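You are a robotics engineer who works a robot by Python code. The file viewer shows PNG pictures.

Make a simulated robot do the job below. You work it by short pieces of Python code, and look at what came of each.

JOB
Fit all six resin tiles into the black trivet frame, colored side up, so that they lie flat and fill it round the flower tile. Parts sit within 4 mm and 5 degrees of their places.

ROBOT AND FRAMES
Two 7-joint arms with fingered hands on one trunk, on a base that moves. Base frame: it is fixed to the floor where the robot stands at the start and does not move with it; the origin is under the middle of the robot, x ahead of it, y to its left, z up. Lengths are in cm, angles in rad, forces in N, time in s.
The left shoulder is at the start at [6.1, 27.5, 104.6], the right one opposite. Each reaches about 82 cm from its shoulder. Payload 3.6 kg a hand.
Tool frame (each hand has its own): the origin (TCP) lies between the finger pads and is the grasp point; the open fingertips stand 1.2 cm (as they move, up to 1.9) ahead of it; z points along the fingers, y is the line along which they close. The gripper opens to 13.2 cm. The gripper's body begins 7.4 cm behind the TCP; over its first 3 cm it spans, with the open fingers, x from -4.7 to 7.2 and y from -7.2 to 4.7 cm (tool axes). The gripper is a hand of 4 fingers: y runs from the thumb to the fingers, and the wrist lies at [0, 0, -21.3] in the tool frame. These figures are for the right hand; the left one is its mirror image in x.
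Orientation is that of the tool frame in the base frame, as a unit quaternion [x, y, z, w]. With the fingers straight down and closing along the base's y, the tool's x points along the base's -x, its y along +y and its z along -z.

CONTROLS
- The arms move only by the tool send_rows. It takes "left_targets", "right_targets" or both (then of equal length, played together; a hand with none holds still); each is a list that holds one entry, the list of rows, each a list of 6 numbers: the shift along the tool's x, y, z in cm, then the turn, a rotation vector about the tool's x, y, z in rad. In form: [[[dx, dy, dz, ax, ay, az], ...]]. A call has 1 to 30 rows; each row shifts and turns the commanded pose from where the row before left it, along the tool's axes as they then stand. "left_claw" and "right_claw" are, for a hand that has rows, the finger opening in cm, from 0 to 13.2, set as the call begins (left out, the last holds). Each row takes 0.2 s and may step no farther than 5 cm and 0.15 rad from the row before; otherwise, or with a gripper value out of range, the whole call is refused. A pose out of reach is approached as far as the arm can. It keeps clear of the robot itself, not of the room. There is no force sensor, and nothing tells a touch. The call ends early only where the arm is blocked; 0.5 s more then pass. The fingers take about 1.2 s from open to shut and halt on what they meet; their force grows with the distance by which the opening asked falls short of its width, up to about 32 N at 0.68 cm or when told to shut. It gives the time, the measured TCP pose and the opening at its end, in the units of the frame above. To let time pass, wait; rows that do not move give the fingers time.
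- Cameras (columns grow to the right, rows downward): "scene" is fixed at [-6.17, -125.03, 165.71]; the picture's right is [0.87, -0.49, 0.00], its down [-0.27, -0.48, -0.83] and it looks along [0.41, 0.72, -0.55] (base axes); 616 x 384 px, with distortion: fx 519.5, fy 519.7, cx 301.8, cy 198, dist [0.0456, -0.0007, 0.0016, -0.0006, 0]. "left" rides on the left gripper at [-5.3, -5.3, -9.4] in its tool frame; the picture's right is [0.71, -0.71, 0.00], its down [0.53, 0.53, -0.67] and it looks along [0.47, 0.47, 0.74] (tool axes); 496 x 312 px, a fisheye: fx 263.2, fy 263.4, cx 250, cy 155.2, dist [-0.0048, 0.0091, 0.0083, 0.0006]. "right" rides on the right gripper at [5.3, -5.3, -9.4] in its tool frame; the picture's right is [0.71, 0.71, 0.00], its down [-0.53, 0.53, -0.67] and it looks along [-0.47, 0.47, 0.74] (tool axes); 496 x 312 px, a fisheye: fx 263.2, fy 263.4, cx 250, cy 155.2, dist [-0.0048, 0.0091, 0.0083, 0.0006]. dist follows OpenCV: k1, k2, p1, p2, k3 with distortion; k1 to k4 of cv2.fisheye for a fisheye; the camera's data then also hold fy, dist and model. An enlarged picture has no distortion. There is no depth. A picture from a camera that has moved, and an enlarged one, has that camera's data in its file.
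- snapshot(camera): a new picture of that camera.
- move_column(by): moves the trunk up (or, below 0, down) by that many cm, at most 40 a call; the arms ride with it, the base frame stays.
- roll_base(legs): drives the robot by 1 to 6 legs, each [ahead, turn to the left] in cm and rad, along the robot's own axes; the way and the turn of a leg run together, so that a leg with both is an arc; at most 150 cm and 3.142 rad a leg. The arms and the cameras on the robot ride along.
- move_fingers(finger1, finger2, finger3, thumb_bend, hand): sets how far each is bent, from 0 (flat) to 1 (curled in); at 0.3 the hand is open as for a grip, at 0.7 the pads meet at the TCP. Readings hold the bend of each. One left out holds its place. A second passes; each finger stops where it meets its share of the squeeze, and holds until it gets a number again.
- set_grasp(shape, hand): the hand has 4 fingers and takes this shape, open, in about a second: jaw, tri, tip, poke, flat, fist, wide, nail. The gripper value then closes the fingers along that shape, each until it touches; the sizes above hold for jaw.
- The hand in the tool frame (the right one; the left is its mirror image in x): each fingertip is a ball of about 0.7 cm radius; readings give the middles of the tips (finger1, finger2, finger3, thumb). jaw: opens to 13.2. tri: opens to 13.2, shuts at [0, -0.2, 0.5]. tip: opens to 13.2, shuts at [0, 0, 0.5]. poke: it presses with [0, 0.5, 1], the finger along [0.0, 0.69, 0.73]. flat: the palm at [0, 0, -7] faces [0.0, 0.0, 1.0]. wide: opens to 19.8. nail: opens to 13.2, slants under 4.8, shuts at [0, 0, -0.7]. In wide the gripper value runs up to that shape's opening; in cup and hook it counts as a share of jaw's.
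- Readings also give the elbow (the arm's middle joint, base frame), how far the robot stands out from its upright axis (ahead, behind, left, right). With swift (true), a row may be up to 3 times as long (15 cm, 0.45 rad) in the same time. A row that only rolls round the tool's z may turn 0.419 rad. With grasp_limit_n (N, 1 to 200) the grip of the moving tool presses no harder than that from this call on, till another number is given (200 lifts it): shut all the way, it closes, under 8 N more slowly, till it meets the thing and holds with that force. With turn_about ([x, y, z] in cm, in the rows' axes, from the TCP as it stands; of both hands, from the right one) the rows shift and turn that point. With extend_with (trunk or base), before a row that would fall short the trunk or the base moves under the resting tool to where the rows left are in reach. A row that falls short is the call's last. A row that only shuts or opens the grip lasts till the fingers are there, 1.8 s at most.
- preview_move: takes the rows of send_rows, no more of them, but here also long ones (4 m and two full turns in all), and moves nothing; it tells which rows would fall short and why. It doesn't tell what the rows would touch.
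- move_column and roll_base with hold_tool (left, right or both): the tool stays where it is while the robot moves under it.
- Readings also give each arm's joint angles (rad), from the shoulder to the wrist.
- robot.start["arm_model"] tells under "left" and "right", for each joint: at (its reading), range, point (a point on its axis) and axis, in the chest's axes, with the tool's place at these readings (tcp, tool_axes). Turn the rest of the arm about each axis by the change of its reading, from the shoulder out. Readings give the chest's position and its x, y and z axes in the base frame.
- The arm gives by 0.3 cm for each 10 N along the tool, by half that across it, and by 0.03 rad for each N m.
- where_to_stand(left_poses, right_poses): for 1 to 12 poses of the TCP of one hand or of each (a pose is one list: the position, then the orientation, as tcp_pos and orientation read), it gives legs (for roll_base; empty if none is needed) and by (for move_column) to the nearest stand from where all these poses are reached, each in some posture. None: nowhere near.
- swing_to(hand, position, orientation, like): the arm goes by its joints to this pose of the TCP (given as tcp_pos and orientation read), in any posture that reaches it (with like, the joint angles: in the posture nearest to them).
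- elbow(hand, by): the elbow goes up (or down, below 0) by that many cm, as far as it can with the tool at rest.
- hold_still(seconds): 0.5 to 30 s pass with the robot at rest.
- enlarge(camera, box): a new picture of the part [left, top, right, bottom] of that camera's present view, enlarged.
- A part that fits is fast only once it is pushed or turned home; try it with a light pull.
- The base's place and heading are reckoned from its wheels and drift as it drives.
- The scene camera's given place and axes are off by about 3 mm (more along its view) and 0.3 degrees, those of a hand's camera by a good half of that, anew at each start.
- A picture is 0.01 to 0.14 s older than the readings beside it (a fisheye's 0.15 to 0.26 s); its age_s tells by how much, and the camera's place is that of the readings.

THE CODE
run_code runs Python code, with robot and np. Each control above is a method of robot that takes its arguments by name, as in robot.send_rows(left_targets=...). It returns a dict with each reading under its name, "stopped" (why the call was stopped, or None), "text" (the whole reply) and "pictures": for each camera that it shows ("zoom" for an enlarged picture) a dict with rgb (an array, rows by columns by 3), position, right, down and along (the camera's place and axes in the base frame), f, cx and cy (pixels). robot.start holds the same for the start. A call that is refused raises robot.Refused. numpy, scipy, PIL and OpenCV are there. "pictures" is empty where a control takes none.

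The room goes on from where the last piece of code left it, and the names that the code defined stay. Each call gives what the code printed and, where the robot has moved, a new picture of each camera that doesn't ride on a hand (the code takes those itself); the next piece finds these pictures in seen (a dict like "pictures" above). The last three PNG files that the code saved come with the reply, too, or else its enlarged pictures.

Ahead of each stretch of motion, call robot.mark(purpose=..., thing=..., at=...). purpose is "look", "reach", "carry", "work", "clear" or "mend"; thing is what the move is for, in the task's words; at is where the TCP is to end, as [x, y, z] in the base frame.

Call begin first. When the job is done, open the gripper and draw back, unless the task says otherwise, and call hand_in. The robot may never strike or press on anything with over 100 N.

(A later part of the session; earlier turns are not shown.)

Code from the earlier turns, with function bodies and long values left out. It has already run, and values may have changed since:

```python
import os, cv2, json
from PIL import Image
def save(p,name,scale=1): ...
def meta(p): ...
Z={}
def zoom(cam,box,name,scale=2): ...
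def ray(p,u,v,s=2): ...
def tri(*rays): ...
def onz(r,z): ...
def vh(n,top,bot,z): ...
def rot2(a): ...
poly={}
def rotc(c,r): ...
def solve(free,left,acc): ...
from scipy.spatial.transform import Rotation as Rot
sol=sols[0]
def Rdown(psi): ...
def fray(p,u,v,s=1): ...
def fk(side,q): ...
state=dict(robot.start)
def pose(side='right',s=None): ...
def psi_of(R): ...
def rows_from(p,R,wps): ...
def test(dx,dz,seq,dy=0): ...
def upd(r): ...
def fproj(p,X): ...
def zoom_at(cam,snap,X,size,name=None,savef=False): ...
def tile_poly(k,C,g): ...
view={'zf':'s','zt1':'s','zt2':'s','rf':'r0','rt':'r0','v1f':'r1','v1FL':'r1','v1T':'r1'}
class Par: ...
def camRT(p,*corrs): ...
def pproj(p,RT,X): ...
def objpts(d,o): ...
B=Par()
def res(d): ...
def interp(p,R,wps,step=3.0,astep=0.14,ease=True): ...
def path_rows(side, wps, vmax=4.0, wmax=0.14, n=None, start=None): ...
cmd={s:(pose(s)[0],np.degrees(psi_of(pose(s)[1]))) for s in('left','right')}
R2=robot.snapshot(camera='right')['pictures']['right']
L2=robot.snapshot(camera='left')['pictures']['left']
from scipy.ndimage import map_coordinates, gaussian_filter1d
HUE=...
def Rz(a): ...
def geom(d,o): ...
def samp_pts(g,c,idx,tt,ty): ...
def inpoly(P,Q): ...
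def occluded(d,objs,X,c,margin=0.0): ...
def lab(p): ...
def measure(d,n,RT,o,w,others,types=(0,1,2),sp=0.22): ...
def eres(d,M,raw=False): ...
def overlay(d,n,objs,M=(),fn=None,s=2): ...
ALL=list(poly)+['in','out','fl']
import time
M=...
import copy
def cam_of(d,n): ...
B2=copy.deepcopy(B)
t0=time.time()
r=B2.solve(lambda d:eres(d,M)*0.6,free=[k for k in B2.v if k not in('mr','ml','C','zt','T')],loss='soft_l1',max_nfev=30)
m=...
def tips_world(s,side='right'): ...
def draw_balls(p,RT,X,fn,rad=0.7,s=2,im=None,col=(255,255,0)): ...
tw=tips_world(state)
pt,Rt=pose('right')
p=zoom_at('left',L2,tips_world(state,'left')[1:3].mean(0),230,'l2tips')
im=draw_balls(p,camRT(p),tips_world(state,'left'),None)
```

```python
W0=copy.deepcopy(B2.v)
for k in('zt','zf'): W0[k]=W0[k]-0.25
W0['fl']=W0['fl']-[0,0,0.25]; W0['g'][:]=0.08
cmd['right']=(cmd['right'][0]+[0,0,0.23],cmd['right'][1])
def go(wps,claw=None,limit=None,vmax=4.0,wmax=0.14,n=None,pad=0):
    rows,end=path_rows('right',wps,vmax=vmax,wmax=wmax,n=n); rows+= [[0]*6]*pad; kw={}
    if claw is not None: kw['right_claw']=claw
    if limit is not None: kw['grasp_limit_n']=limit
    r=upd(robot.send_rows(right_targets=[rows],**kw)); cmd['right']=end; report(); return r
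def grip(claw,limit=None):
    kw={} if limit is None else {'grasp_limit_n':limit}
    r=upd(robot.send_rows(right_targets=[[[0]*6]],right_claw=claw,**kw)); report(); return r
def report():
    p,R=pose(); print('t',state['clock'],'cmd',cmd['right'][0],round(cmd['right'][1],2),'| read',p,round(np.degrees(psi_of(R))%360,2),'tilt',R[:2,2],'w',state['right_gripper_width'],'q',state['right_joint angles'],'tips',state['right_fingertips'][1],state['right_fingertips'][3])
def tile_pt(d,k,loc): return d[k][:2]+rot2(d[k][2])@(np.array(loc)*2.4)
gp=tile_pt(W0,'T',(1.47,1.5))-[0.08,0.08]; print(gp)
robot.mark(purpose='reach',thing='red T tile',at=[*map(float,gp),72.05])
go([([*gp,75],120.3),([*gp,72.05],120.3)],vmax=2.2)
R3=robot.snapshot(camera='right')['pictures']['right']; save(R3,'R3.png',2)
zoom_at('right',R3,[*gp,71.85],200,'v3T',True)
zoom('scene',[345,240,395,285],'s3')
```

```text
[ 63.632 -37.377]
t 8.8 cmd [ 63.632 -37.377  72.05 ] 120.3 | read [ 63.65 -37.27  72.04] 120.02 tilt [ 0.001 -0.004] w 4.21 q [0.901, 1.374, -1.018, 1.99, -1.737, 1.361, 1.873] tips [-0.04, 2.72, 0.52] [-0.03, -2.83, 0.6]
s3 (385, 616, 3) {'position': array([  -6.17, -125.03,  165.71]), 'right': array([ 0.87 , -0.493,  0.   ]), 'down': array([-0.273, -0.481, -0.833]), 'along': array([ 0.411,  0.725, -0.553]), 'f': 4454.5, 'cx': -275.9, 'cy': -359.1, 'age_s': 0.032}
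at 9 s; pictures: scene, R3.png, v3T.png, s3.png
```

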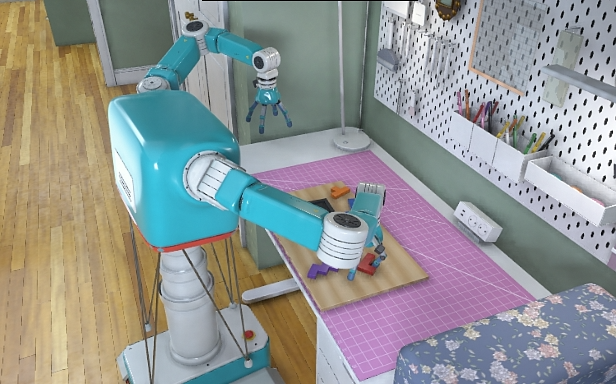

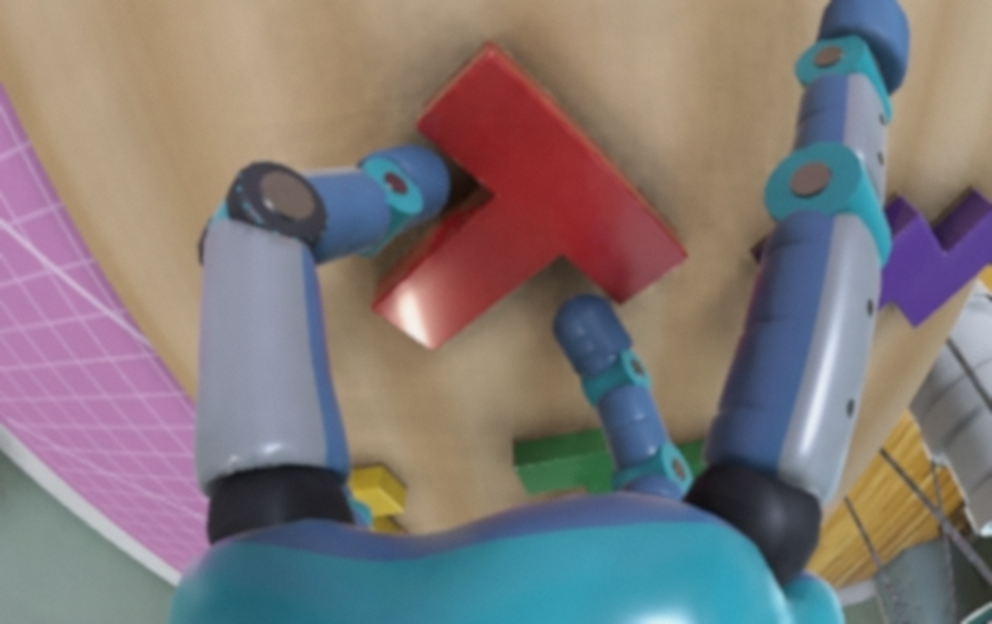

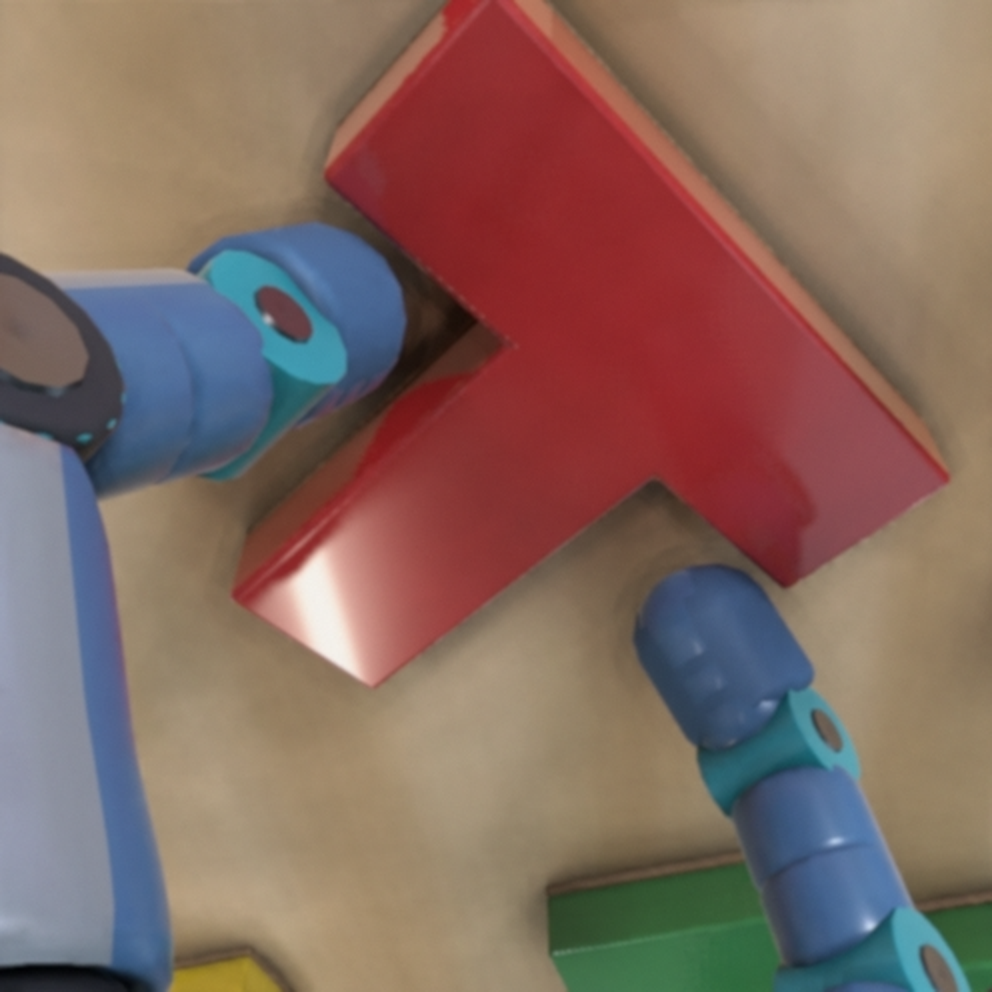

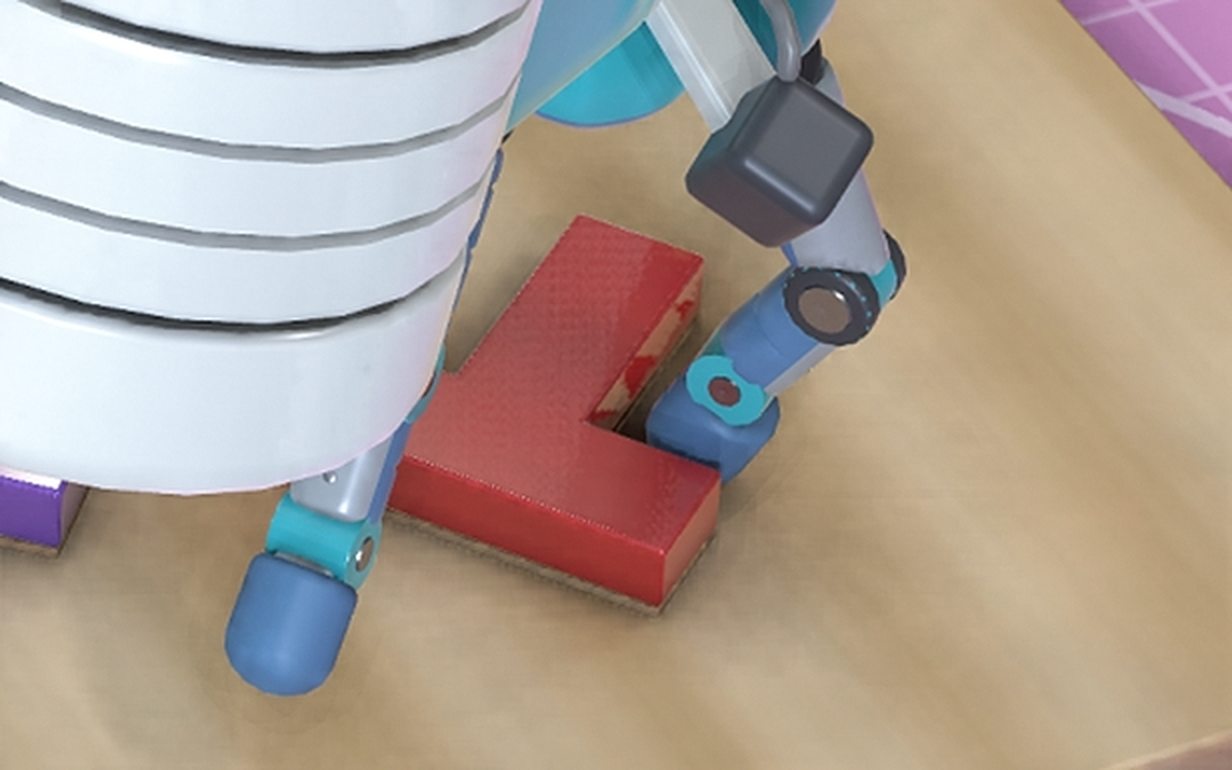

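```python
def cam_of(d,n):
    v=view[n]
    return camRT(Z[n],d[v])
def addview(v,names,init):
    for n in names: view[n]=v
    W0[v]=np.array(init,float)
def fit(d,names,objs,free,others=None,ws=(0.3,0.15,0.08),verbose=True,types=(0,1,2)):
    """free: dict name-> prior sigma (about current value)"""
    Pp=Par(); Pp.v=dict(d)
    for k,s in free.items(): Pp.add(k,d[k],s)
    for w in ws:
        M=[m for n in names for o in objs if (m:=measure(Pp.v,n,cam_of(Pp.v,n),o,w,others or objs,types=types))]
        Pp.solve(lambda d:eres(d,M)*0.6,free=list(free),loss='soft_l1',max_nfev=40)
    for k in free: d[k]=Pp.v[k]
    if verbose:
        for k in free: print('  ',k,Pp.v[k],'+-',Pp.sd[k])
        print('  ',' '.join(f"{m['n']}:{m['o']}:{len(e)}:{np.median(np.abs(e)):.3f}" for m,e in zip(M,eres(Pp.v,M,True))))
    return M
up=lambda p,dz: np.r_[camRT(p)[0].T@np.array([0,0,dz]),0,0,0]
for v in('r0','r1','r2','l2','s'):
    n=[n for n in view if view[n]==v][0]; W0[v]=W0[v]+up(Z[n],-0.25)
addview('r3',['v3T'],up(R3,0.25)); view['s3']='s'
M3=fit(W0,['v3T'],['T','N'],{'r3':[.3]*3+[.005]*3},ALL)
R,t=cam_of(W0,'v3T'); R0_,t0_=camRT(R3); print('world shift',t-t0_,'rot',Rot.from_matrix(R@R0_.T).as_rotvec())
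pt,Rt=pose(); print('cam in tool (reading)',Rt.T@(t-pt),'cmd',Rdown(np.radians(120.3)).T@(t-cmd['right'][0]))
overlay(W0,'v3T',ALL,M3); tw=tips_world(state)
im=np.array(Image.open('ov_v3T.png')); draw_balls(Z['v3T'],(R,t),tw,'ov_v3T.png',im=im)
overlay(W0,'s3',ALL); im=np.array(Image.open('ov_s3.png')); draw_balls(Z['s3'],cam_of(W0,'s3'),tw,'ov_s3.png',im=im)
def cray(d,n,u,v,s=2):
    R,t=cam_of(d,n);p=Z[n]; x=R@np.array([((u+.5)/s-.5-p['cx'])/p['f'],((v+.5)/s-.5-p['cy'])/p['f'],1]); return t,x/np.linalg.norm(x)
X,e=tri(cray(W0,'s3',725,390),cray(W0,'v3T',285,314)); print('pin',X,e,Rt.T@(X-pt))
```

```text
r3 [-0.129  0.604 -0.439  0.002  0.003 -0.   ] +- [0.041 0.046 0.05  0.003 0.003 0.002]
   v3T:T:61:0.008 v3T:N:35:0.007
world shift [0.164 0.119 0.73 ] rot [-0.001  0.003  0.002]
cam in tool (reading) [  5.292  -5.269 -10.165] cmd [  5.237  -5.121 -10.18 ]
pin [ 65.005 -40.161  72.749] [np.float64(0.008553319551873127), np.float64(0.008553319551868731)] [ 0.274 -3.184 -0.696]
at 9 s; pictures: ov_v3T.png, ov_s3.png
```

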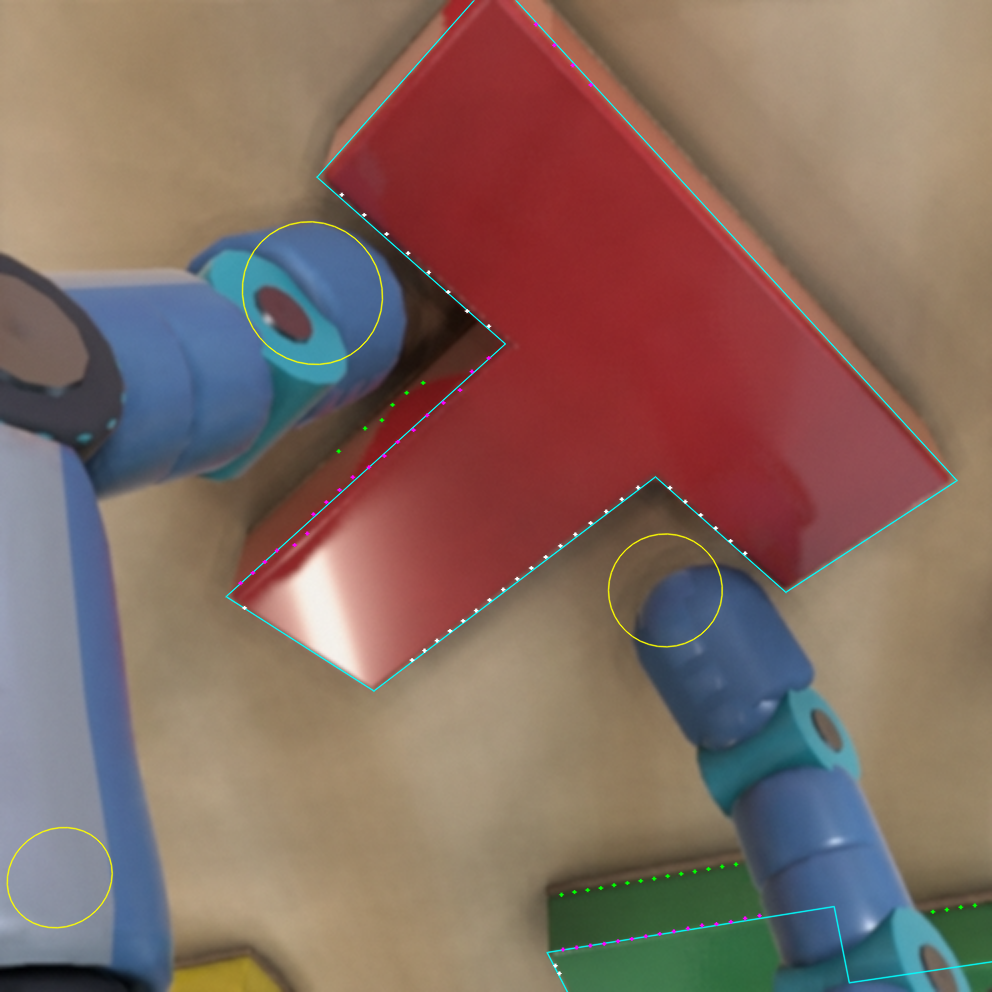

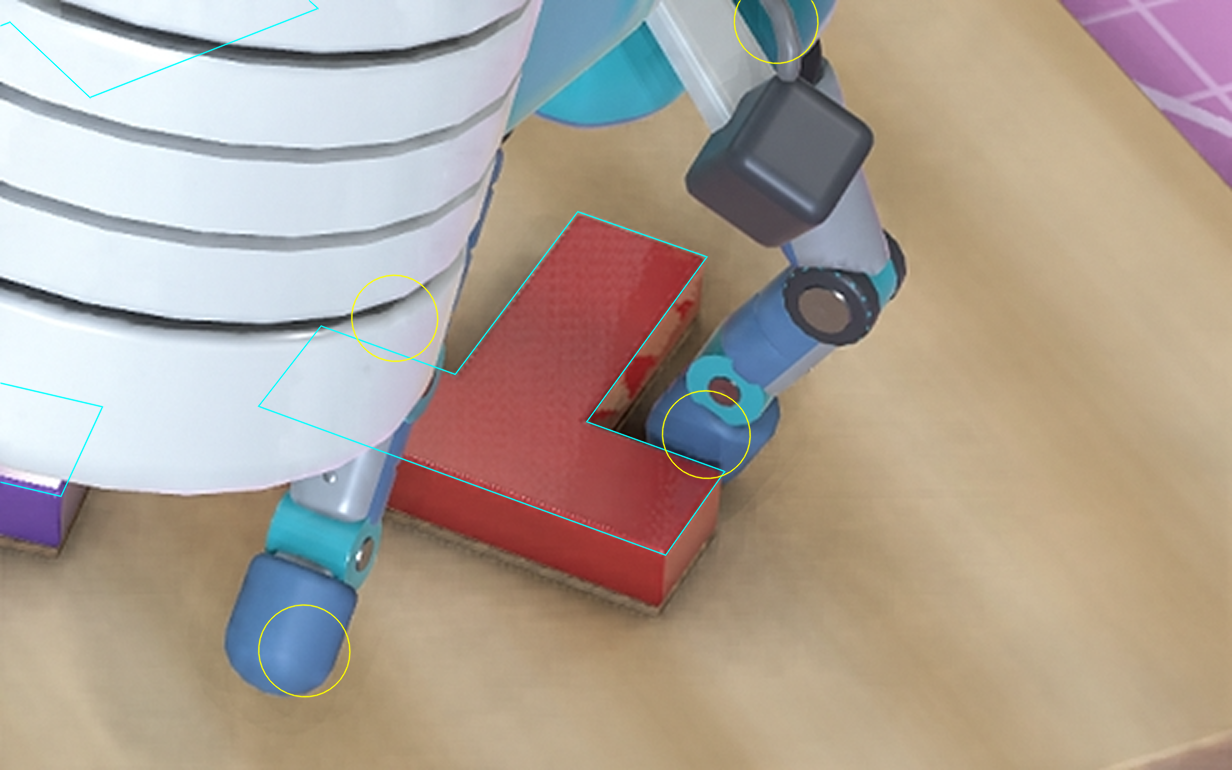

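```python
r=robot.snapshot(camera='right'); R3b=r['pictures']['right']; print(r.keys(),meta(R3),meta(R3b))
zoom_at('right',R3b,[*gp,71.85],200,'v3Tb',False)
addview('r3b',['v3Tb'],W0['r3'])
M3=fit(W0,['v3Tb'],['T','N'],{'r3b':[.3]*3+[.005]*3},ALL)
R,t=cam_of(W0,'v3Tb'); R0_,t0_=camRT(R3b); print('world shift',t-t0_,'rot',Rot.from_matrix(R@R0_.T).as_rotvec())
overlay(W0,'v3Tb',ALL,M3)
L3=robot.snapshot(camera='left')['pictures']['left']; print(meta(L2),meta(L3))
zoom_at('left',L3,[61.6,-12.2,72.3],100,'l3f',False); addview('l3',['l3f'],W0['l2'])
M3=fit(W0,['l3f'],ALL,{'l3':[.3]*3+[.005]*3},ALL); print(W0['l2'])
```

```text
dict_keys(['stopped', 'text', 'taken', 'pictures']) {'position': array([ 61.53, -44.56,  81.5 ]), 'right': array([-0.967,  0.257, -0.002]), 'down': array([0.19 , 0.721, 0.667]), 'along': array([ 0.172,  0.644, -0.745]), 'f': 263.2, 'cx': 250.0, 'cy': 155.2, 'fy': 263.4, 'dist': array([-0.005,  0.009,  0.008,  0.001]), 'model': 'fisheye', 'age_s': 0.225} {'position': array([ 61.53, -44.56,  81.5 ]), 'right': array([-0.967,  0.257, -0.002]), 'down': array([0.19 , 0.721, 0.667]), 'along': array([ 0.172,  0.644, -0.745]), 'f': 263.2, 'cx': 250.0, 'cy': 155.2, 'fy': 263.4, 'dist': array([-0.005,  0.009,  0.008,  0.001]), 'model': 'fisheye', 'age_s': 0.225}
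   r3b [-0.152  0.618 -0.445  0.003  0.005  0.001] +- [0.04  0.047 0.055 0.003 0.003 0.002]
   v3Tb:T:56:0.007 v3Tb:N:36:0.008
world shift [0.188 0.119 0.744] rot [-0.002  0.005  0.003]
{'position': array([63.81, 29.54, 99.61]), 'right': array([ 1.   ,  0.   , -0.001]), 'down': array([ 0.001, -0.744,  0.668]), 'along': array([-0.001, -0.668, -0.744]), 'f': 263.2, 'cx': 250.0, 'cy': 155.2, 'fy': 263.4, 'dist': array([-0.005,  0.009,  0.008,  0.001]), 'model': 'fisheye', 'age_s': 0.195} {'position': array([63.81, 29.54, 99.63]), 'right': array([ 1.   ,  0.   , -0.001]), 'down': array([ 0.001, -0.744,  0.668]), 'along': array([-0.   , -0.668, -0.744]), 'f': 263.2, 'cx': 250.0, 'cy': 155.2, 'fy': 263.4, 'dist': array([-0.005,  0.009,  0.008,  0.001]), 'model': 'fisheye', 'age_s': 0.184}
   l3 [ 0.175 -0.397  0.581 -0.002 -0.002  0.002] +- [0.027 0.013 0.023 0.    0.001 0.   ]
   l3f:W:76:0.015 l3f:N:92:0.009 l3f:T:59:0.017 l3f:L:10:0.023 l3f:F:16:0.006 l3f:in:156:0.016 l3f:out:221:0.016 l3f:fl:23:0.021
[ 0.177 -0.45   0.643 -0.002 -0.001  0.002]
at 9 s; pictures: ov_v3Tb.png
```

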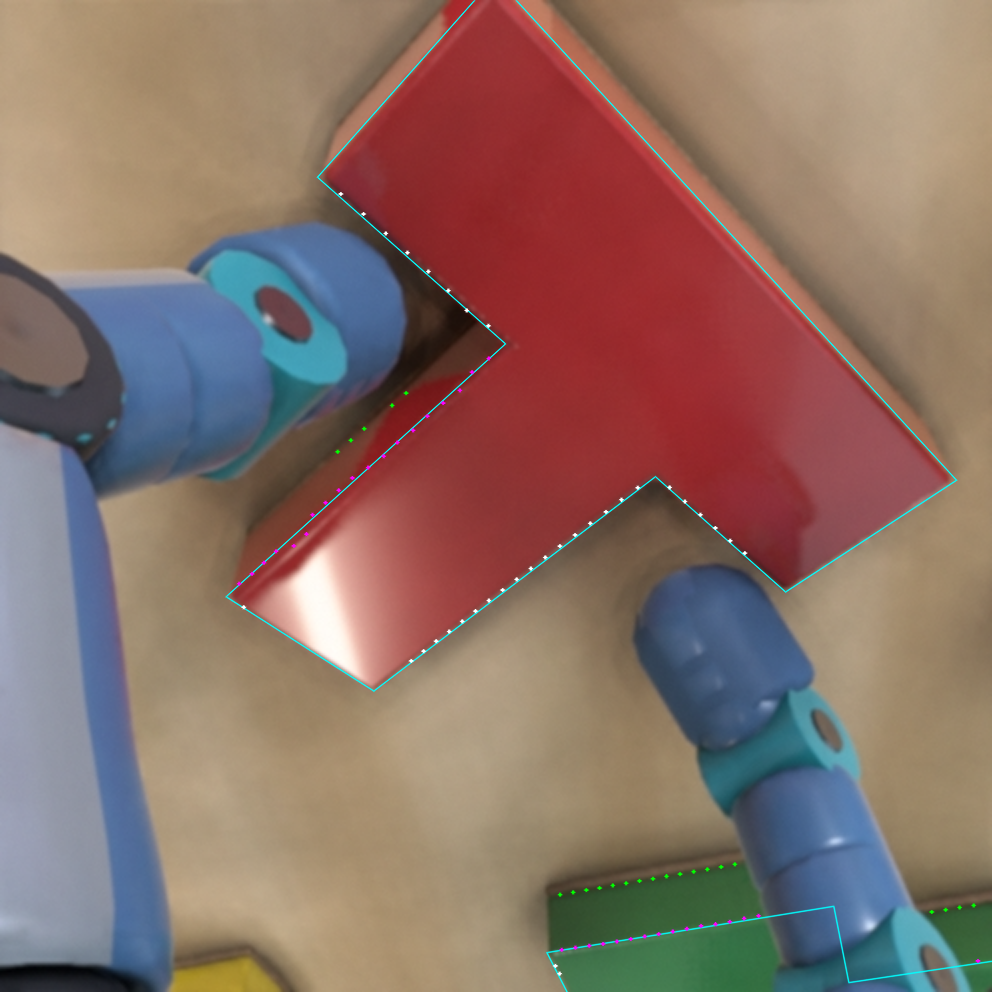

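```python
r=upd(robot.hold_still(seconds=0.5)); report()
R3c=robot.snapshot(camera='right')['pictures']['right']; print(R3c['position'],R3c['age_s'])
zoom_at('right',R3c,[*gp,71.85],200,'v3Tc',False)
addview('r3c',['v3Tc'],W0['r3'])
M3=fit(W0,['v3Tc'],['T','N'],{'r3c':[.3]*3+[.005]*3},ALL)
R,t=cam_of(W0,'v3Tc'); R0_,t0_=camRT(R3c); print('world shift',t-t0_,'rot',Rot.from_matrix(R@R0_.T).as_rotvec())
overlay(W0,'v3Tc',ALL,M3)
```

```text
t 9.3 cmd [ 63.632 -37.377  72.05 ] 120.3 | read [ 63.65 -37.26  72.09] 120.02 tilt [ 0.001 -0.004] w 4.21 q [0.902, 1.375, -1.018, 1.991, -1.737, 1.361, 1.874] tips [-0.04, 2.72, 0.52] [-0.03, -2.83, 0.6]
[ 61.59 -44.61  81.47] 0.202
   r3c [-0.09   0.348  0.062  0.002  0.006 -0.002] +- [0.05  0.04  0.047 0.003 0.004 0.002]
   v3Tc:T:56:0.006 v3Tc:N:32:0.006
world shift [0.164 0.267 0.185] rot [-0.001  0.004  0.005]
at 9 s; pictures: scene, ov_v3Tc.png
```

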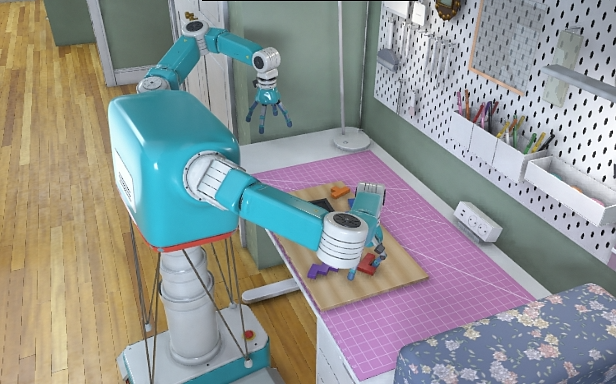

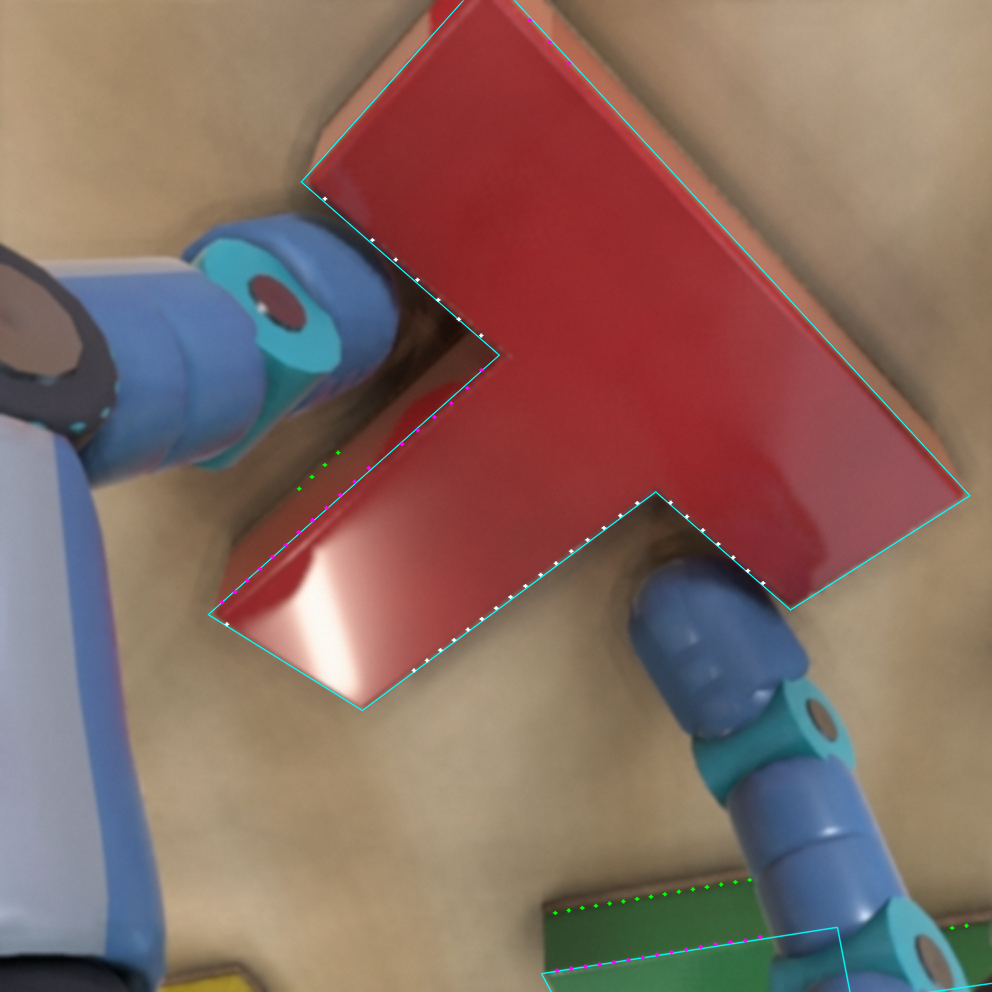

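```python
def path_rows(side,wps,vmax=4.0,wmax=0.14,n=None,start=None,ease=(1,1)):
    p0,ps0=start or cmd[side]
    P=np.array([[*p0,ps0]]+[[*w[0],w[1]] for w in wps],float)
    vm=np.broadcast_to(vmax,len(wps))
    seg=np.maximum(np.linalg.norm(np.diff(P[:,:3],axis=0),axis=1)/vm,np.radians(np.abs(np.diff(P[:,3])))/wmax)+1e-6
    s=np.r_[0,np.cumsum(seg)]
    a=[0.5]*ease[0]; b=[0.6,0.25] if ease[1] else []
    if s[-1]<0.7: w=np.array([0.7,0.3])
    else:
        k=max(0,int(np.ceil(s[-1]-sum(a)-sum(b)))) if n is None else n-len(a)-len(b)
        w=np.array(a+[1.]*k+b)
    t=np.r_[0,np.cumsum(w)]/w.sum()*s[-1]; Q=np.stack([np.interp(t,s,P[:,i]) for i in range(4)],1)
    rows=rows_from(Q[0,:3],Rdown(np.radians(Q[0,3])),[(q[:3],Rdown(np.radians(q[3]))) for q in Q[1:]])
    return rows,(Q[-1,:3],Q[-1,3])
CAMT=Rdown(np.radians(120.1)).T@(cam_of(W0,'v3Tc')[1]-np.array([63.65,-37.3,72.07])); print('cam in tool',CAMT)
grip(0,12)
def frame_pose(d,k,off=(0,0)):
    r,dd,_=sol[k]; a=d['fr'][2]
    o=d['fr'][:2]+rot2(a)@(np.array(dd)*2.4-[6.0,7.2]+np.array(off))
    return np.array([*o,a+r*np.pi/2])
tp=frame_pose(W0,'T'); print(tp)
pl=tp[:2]+rot2(tp[2])@(np.array([1.47,1.5])*2.4); print(pl)
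robot.mark(purpose='carry',thing='red T tile',at=[*map(float,pl),73.2])
go([([*gp,75.5],120.3)],vmax=1.6,pad=1)
R4=robot.snapshot(camera='right')['pictures']['right']
zoom_at('right',R4,[*gp,75.3],200,'v4T',True)
zoom('scene',[345,230,395,275],'s4')
```

```text
cam in tool [ 5.172 -5.142 -9.585]
t 11.0 cmd [ 63.632 -37.377  72.05 ] 120.3 | read [ 63.65 -37.27  72.08] 120.02 tilt [ 0.001 -0.004] w 1.88 q [0.902, 1.375, -1.018, 1.991, -1.737, 1.361, 1.874] tips [0.06, 1.48, 0.47] [-0.05, -1.57, 0.54]
[ 55.735 -10.902  -0.199]
[59.905 -8.069]
t 12.5 cmd [ 63.632 -37.377  75.5  ] 120.3 | read [ 63.63 -37.21  75.53] 120.02 tilt [ 0.001 -0.004] w 1.89 q [0.946, 1.417, -0.976, 2.023, -1.665, 1.417, 1.873] tips [0.06, 1.48, 0.47] [-0.05, -1.57, 0.54]
s4 (385, 616, 3) {'position': array([  -6.17, -125.03,  165.71]), 'right': array([ 0.87 , -0.493,  0.   ]), 'down': array([-0.273, -0.481, -0.833]), 'along': array([ 0.411,  0.725, -0.553]), 'f': 4454.5, 'cx': -275.9, 'cy': -273.4, 'age_s': 0.023}
at 12 s; pictures: scene, v4T.png, s4.png
```

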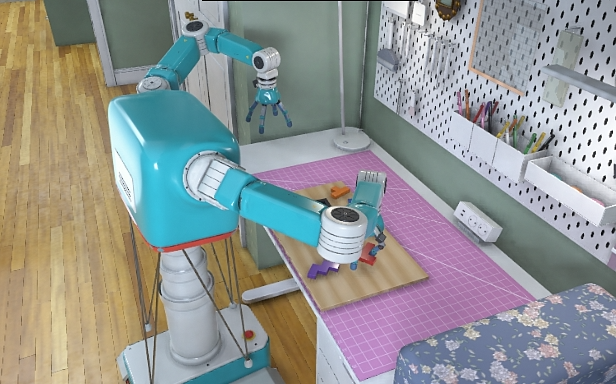

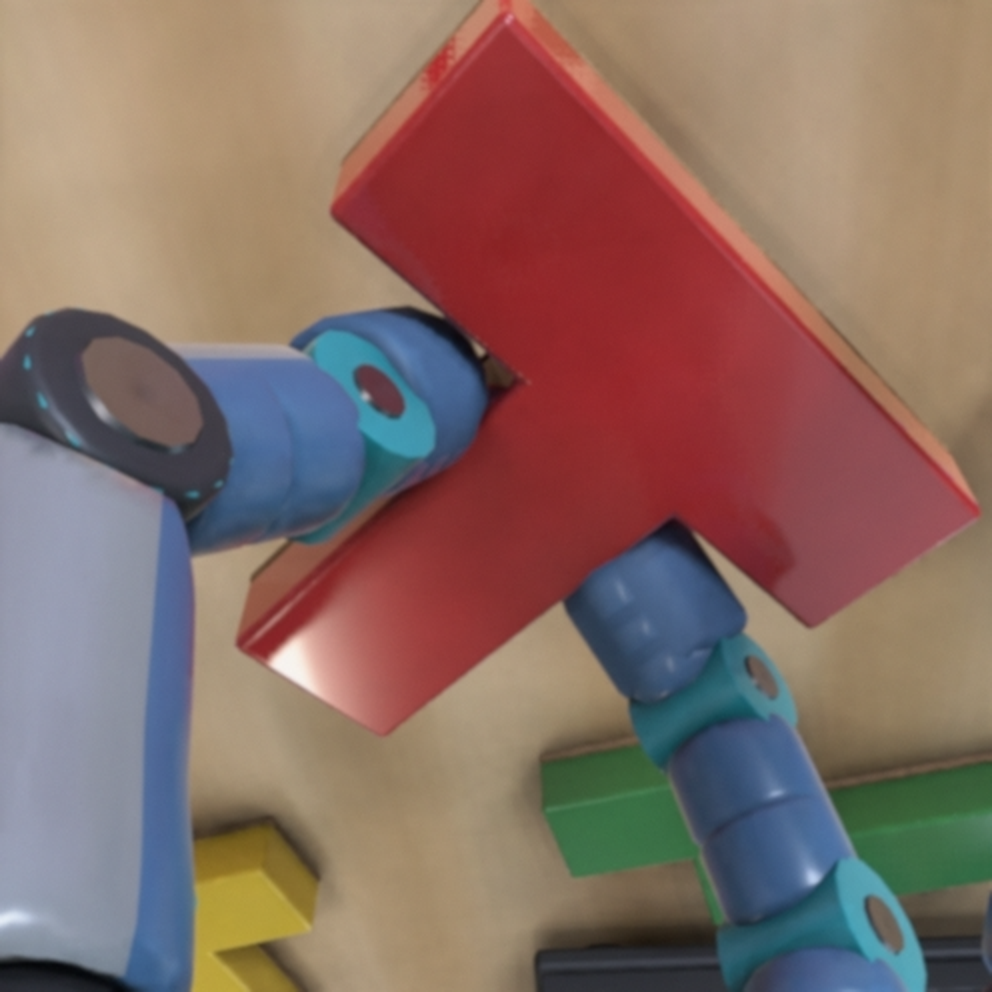

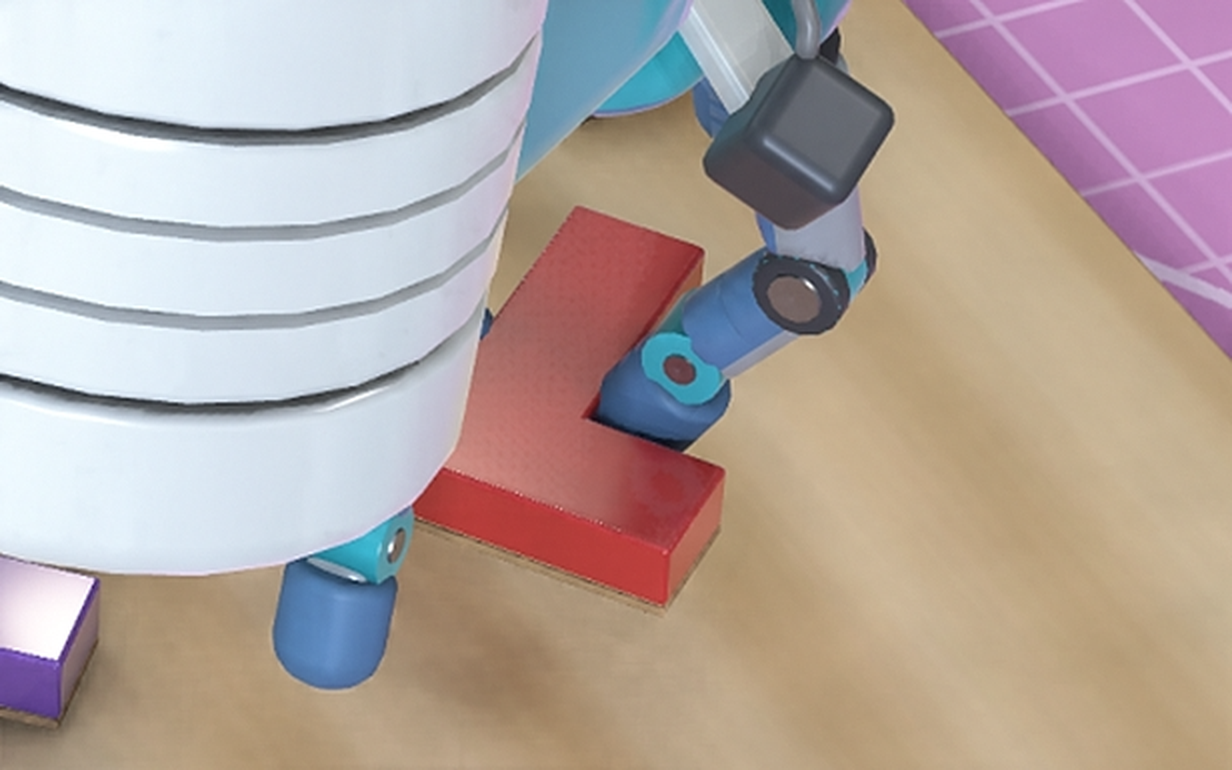

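```python
view['s4']='s'; addview('r4',['v4T'],W0['r3c'])
W0['T']=np.r_[W0['T'][:3],W0['zt'][0]+3.45,0,0]
M4=fit(W0,['v4T'],['T','N','F','out'],{'r4':[.1]*3+[.002]*3,'T':[.3,.3,.05,.3,.05,.05]},ALL)
M4=fit(W0,['v4T','s4'],['T','N','F','out'],{'r4':[.1]*3+[.002]*3,'T':[.3,.3,.05,.3,.05,.05]},ALL,ws=(0.1,0.06))
overlay(W0,'v4T',ALL,M4);overlay(W0,'s4',ALL,M4)
def cam_tool(d,n):
    R,t=cam_of(d,n); Rt=R@RCT.T; return t-Rt@CAMT,Rt
Rc,tc=cam_of(W0,'v3Tc'); RCT=Rdown(np.radians(120.1)).T@Rc
pt,Rt=cam_tool(W0,'v4T'); print('tool from cam',pt,np.degrees(psi_of(Rt)),Rt[:2,2])
X,e=tri(cray(W0,'s4',679,369),cray(W0,'v4T',379,391)); print('pin',X,e,Rt.T@(X-pt))
X2=onz(cray(W0,'v4T',761,676),X[2]); print('pin2',Rt.T@(X2-pt))
pt3,Rt3=cam_tool(W0,'v3Tc'); X,e=tri(cray(W0,'s3',725,390),cray(W0,'v3Tc',276,303)); print('pin open',X,e,Rt3.T@(X-pt3), Rt3.T@(onz(cray(W0,'v3Tc',821,720),X[2])-pt3))
P,R,T,h,rb=geom(W0,'T'); print((np.c_[P,np.zeros(len(P))]@R.T+T-pt)@Rt)
```

```text
r4 [-0.142  0.333  0.045  0.004  0.004  0.   ] +- [0.055 0.046 0.059 0.002 0.002 0.001]
   T [ 62.494 -42.18    0.532  75.428   0.009  -0.023] +- [0.185 0.266 0.019 0.256 0.043 0.037]
   v4T:T:14:0.006 v4T:N:60:0.008 v4T:F:47:0.009
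   r4 [-0.116  0.34   0.042  0.004  0.003  0.001] +- [0.045 0.037 0.055 0.002 0.002 0.001]
   T [ 62.523 -42.176   0.534  75.372   0.017  -0.023] +- [0.046 0.06  0.008 0.044 0.011 0.009]
   v4T:T:13:0.008 v4T:N:60:0.008 v4T:F:47:0.008 s4:T:39:0.006
tool from cam [ 63.691 -37.259  75.561] 119.92740046710152 [ 0.003 -0.001]
pin [ 64.185 -39.564  76.595] [np.float64(0.0032999009626476935), np.float64(0.0032999009626184066)] [ 0.719 -2.246 -1.031]
pin2 [ 0.954  2.872 -1.043]
pin open [ 64.718 -40.51   73.125] [np.float64(0.004380473228842202), np.float64(0.004380473228836293)] [ 0.686 -3.313 -1.055] [ 0.911  4.015 -1.055]
[[ 3.511  3.482  0.237]
 [ 3.425 -3.638  0.276]
 [ 1.106 -3.61   0.213]
 [ 1.135 -1.21   0.2  ]
 [-3.663 -1.153  0.071]
 [-3.635  1.167  0.059]
 [ 1.163  1.109  0.188]
 [ 1.192  3.509  0.175]]
at 12 s; pictures: ov_v4T.png, ov_s4.png
```

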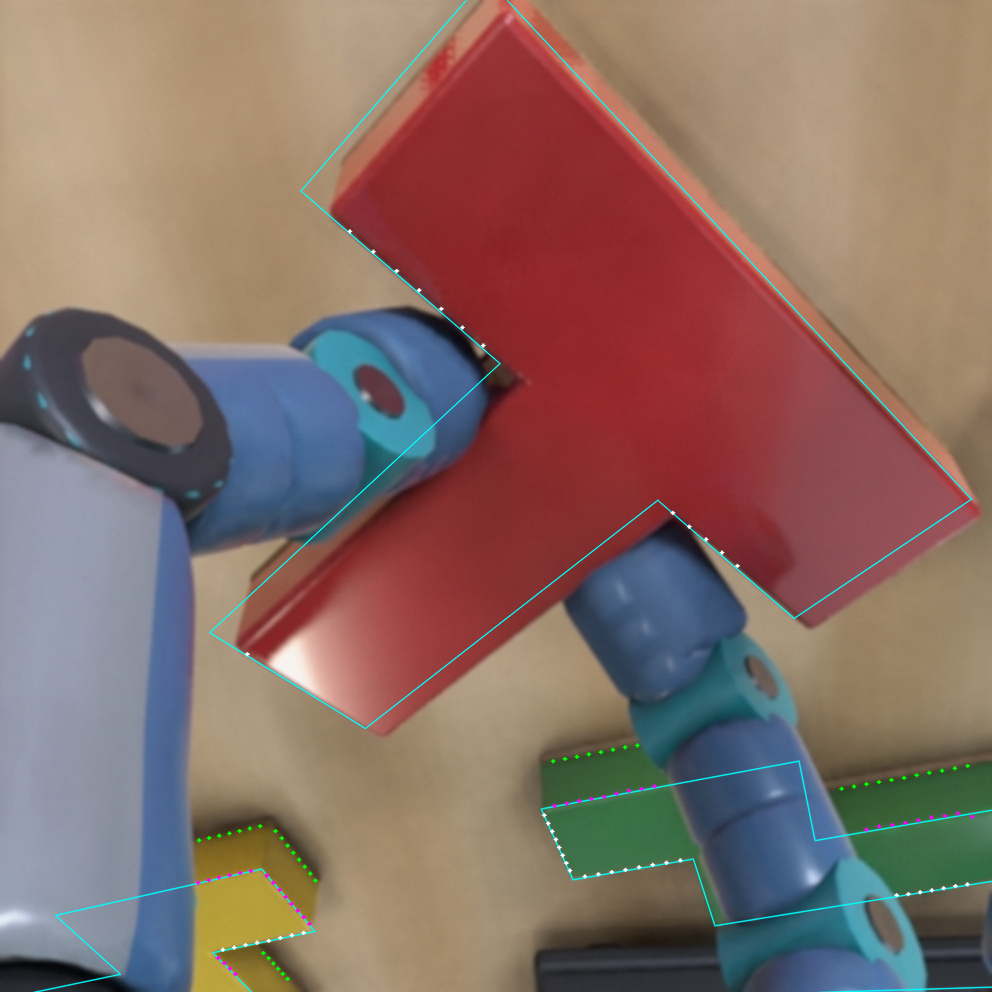

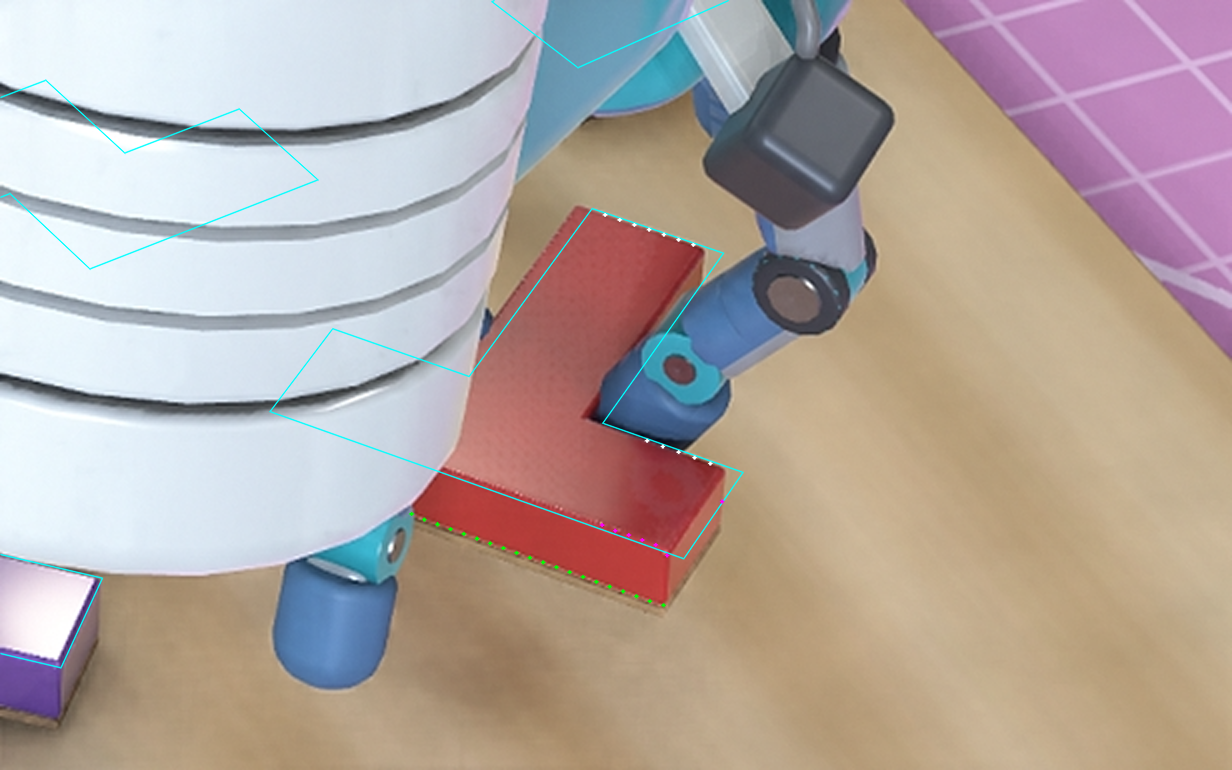

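```python
import inspect
def measure(d,n,RT,o,w,others,types=(0,1,2),sp=0.18):
    p=Z[n]; g=geom(d,o); P=g[0]; Ls=np.linalg.norm(np.roll(P,-1,0)-P,axis=1); idx=[];tt=[]
    for i,L in enumerate(Ls):
        k=max(2,int((L-0.5)/sp)); idx+=[i]*k; tt+=list(np.linspace(.25/L,1-.25/L,k))
    idx=np.array(idx);tt=np.array(tt); c=RT[1]
    X,e,nn=samp_pts(g,c,idx,tt,np.zeros(len(idx),int)); v=c-X; v/=np.linalg.norm(v,axis=1)[:,None]; fr=(nn*v).sum(1)
    I=np.r_[idx,idx];TT=np.r_[tt,tt]; ty=np.r_[np.where(fr>0,1,0),np.full(len(idx),2)]; FR=np.r_[fr,fr]
    ok=np.r_[(fr<(0.0 if o in poly else -0.2))|(fr>(0.05 if o in poly else 0.17)),(fr>0.35)&(o in poly)]&np.isin(ty,types)
    I,TT,ty,FR=I[ok],TT[ok],ty[ok],FR[ok]
    if len(I)==0: return None
    X,e,nn=samp_pts(g,c,I,TT,ty); q=pproj(p,RT,X); t2=pproj(p,RT,X+0.1*e)-q; t2/=np.linalg.norm(t2,axis=1)[:,None]
    n2=np.c_[t2[:,1],-t2[:,0]]; s=np.sign(((pproj(p,RT,X+0.1*nn-np.where(ty>0,0.3,0)[:,None]*np.array([0,0,1.]))-q)*n2).sum(1)); n2*=s[:,None]
    H,W=p['rgb'].shape[:2]; ok=(q[:,0]>6)&(q[:,0]<W-7)&(q[:,1]>6)&(q[:,1]<H-7)&(((X-c)@RT[0][:,2])>1)
    ok&=~occluded(d,others,X,c)&~occluded(d,others,X+0.15*e,c)&~occluded(d,others,X-0.15*e,c)
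    oo=[x for x in others if x!=o and not(o in('in','out') and x in('in','out'))]
    ok&=~occluded(d,oo,X+0.1*nn,c)&~occluded(d,oo,X-0.1*nn,c)
    if 'mask' in p:
        qi=np.clip(np.round(q).astype(int),0,[W-1,H-1]); ok&=~p['mask'][qi[:,1],qi[:,0]]
    I,TT,ty,q,t2,n2,X,FR=[a[ok] for a in(I,TT,ty,q,t2,n2,X,FR)]
    if len(I)==0: return None
    ppc=p['f']/np.median(np.linalg.norm(X-c,axis=1)); wp=max(2.5,w*ppc)
    ss=np.arange(-wp-6,wp+6.01,0.25); LB=lab(p); prof=np.zeros((len(I),len(ss),3))
    for a in(-3,-1.5,0,1.5,3):
        S=q[:,None]+n2[:,None]*ss[None,:,None]+t2[:,None]*a
        for ch in range(3): prof[:,:,ch]+=map_coordinates(LB[:,:,ch],[S[...,1],S[...,0]],order=1,mode='nearest')/5
    gr=gaussian_filter1d(prof,4,axis=1,order=1)*4
    if o in poly:
        h=cv2.cvtColor(np.float32([[HUE[o]]])/255,cv2.COLOR_RGB2Lab)[0,0,1:]; hd=h/np.linalg.norm(h)
        h2=h-np.array([3,15.])*0.6; h2/=np.linalg.norm(h2)
        sil=np.maximum(0,-(gr[:,:,1:]@h2)); sc=np.where((ty==1)[:,None],np.linalg.norm(gr,axis=2),sil); thr=np.where(ty==1,0.7,1.5)
    elif o=='fl': sc=np.where((ty==1)[:,None],np.abs(gr[:,:,0]),np.linalg.norm(gr,axis=2)); thr=np.where(ty==1,1.5,4.0)
    elif o=='out': sc=np.where((ty==1)[:,None],np.abs(gr[:,:,0]),np.maximum(0,gr[:,:,0])); thr=np.where(ty==1,0.4,2.5)
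    else: sc=np.maximum(0,-gr[:,:,0]); thr=np.full(len(I),0.35)
    sw=sc*np.exp(-0.5*(ss/wp)**2)*(np.abs(ss)<=wp); j=sw.argmax(1); ar=np.arange(len(I))
    for _ in range(8):
        j=np.clip(j,1,len(ss)-2); j=j+(sc[ar,j+1]>sc[ar,j])*1-(sc[ar,j-1]>np.maximum(sc[ar,j],sc[ar,j+1]))*1
    j=np.clip(j,1,len(ss)-2); y0,y1,y2=sc[ar,j-1],sc[ar,j],sc[ar,j+1]; off=ss[j]+0.25*np.clip(0.5*(y0-y2)/(y0-2*y1+y2-1e-9),-1,1)
    ok=(y1>thr)&(np.abs(off)<=wp); inn=prof[ar,np.clip(j-18,0,None)]; outc=prof[ar,np.clip(j+18,0,len(ss)-1)]
    if o in poly:
        ch=np.linalg.norm(inn[:,1:],axis=1); ok&=((inn[:,1:]@hd)>0.9*ch)&(ch>(0.62 if o in'LFO' else 0.4)*np.linalg.norm(h))
    elif o=='fl': ok&=inn[:,0]>55
    else: ok&=(np.linalg.norm(inn[:,1:],axis=1)<10)&(inn[:,0]<42)
    if ok.sum()<3: return None
    sig=np.hypot(0.4,ppc*np.where(ty==0,0.012,0.03))
    return dict(n=n,o=o,I=I[ok],T=TT[ok],ty=ty[ok],q=(q+n2*off[:,None])[ok],n2=n2[ok],sig=sig[ok],ppc=ppc)
W0['T'][:2]+=0.33*np.array([np.cos(np.radians(120)),np.sin(np.radians(120))])
M4=fit(W0,['v4T'],['T','N','F'],{'r4':[.1]*3+[.002]*3,'T':[.3,.3,.05,.3,.05,.05]},ALL)
M4=fit(W0,['v4T','s4'],['T','N','F'],{'r4':[.1]*3+[.002]*3,'T':[.3,.3,.05,.3,.05,.05]},ALL,ws=(0.1,0.06))
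overlay(W0,'v4T',ALL,M4);overlay(W0,'s4',ALL,M4)
CAMT=CAMT-[0,0.33,0]
pt,Rt=cam_tool(W0,'v4T')
P,R,T,h,rb=geom(W0,'T'); print((np.c_[P,np.zeros(len(P))]@R.T+T-pt)@Rt)
```

```text
r4 [-0.098  0.364 -0.001  0.005  0.002  0.001] +- [0.042 0.046 0.05  0.002 0.002 0.001]
   T [ 62.398 -41.979   0.54   75.422   0.028  -0.016] +- [0.032 0.041 0.003 0.049 0.007 0.004]
   v4T:T:123:0.008 v4T:N:82:0.009 v4T:F:44:0.011
   r4 [-0.12   0.348 -0.039  0.005  0.003  0.001] +- [0.027 0.019 0.039 0.001 0.001 0.001]
   T [ 62.41  -42.019   0.542  75.439   0.028  -0.01 ] +- [0.025 0.024 0.002 0.025 0.003 0.003]
   v4T:T:121:0.007 v4T:N:83:0.007 v4T:F:44:0.010 s4:T:108:0.011
[[ 3.544  3.387  0.157]
 [ 3.402 -3.73   0.312]
 [ 1.083 -3.685  0.26 ]
 [ 1.131 -1.286  0.208]
 [-3.667 -1.193  0.101]
 [-3.621  1.126  0.051]
 [ 1.177  1.033  0.158]
 [ 1.225  3.432  0.106]]
at 12 s; pictures: ov_v4T.png, ov_s4.png
```

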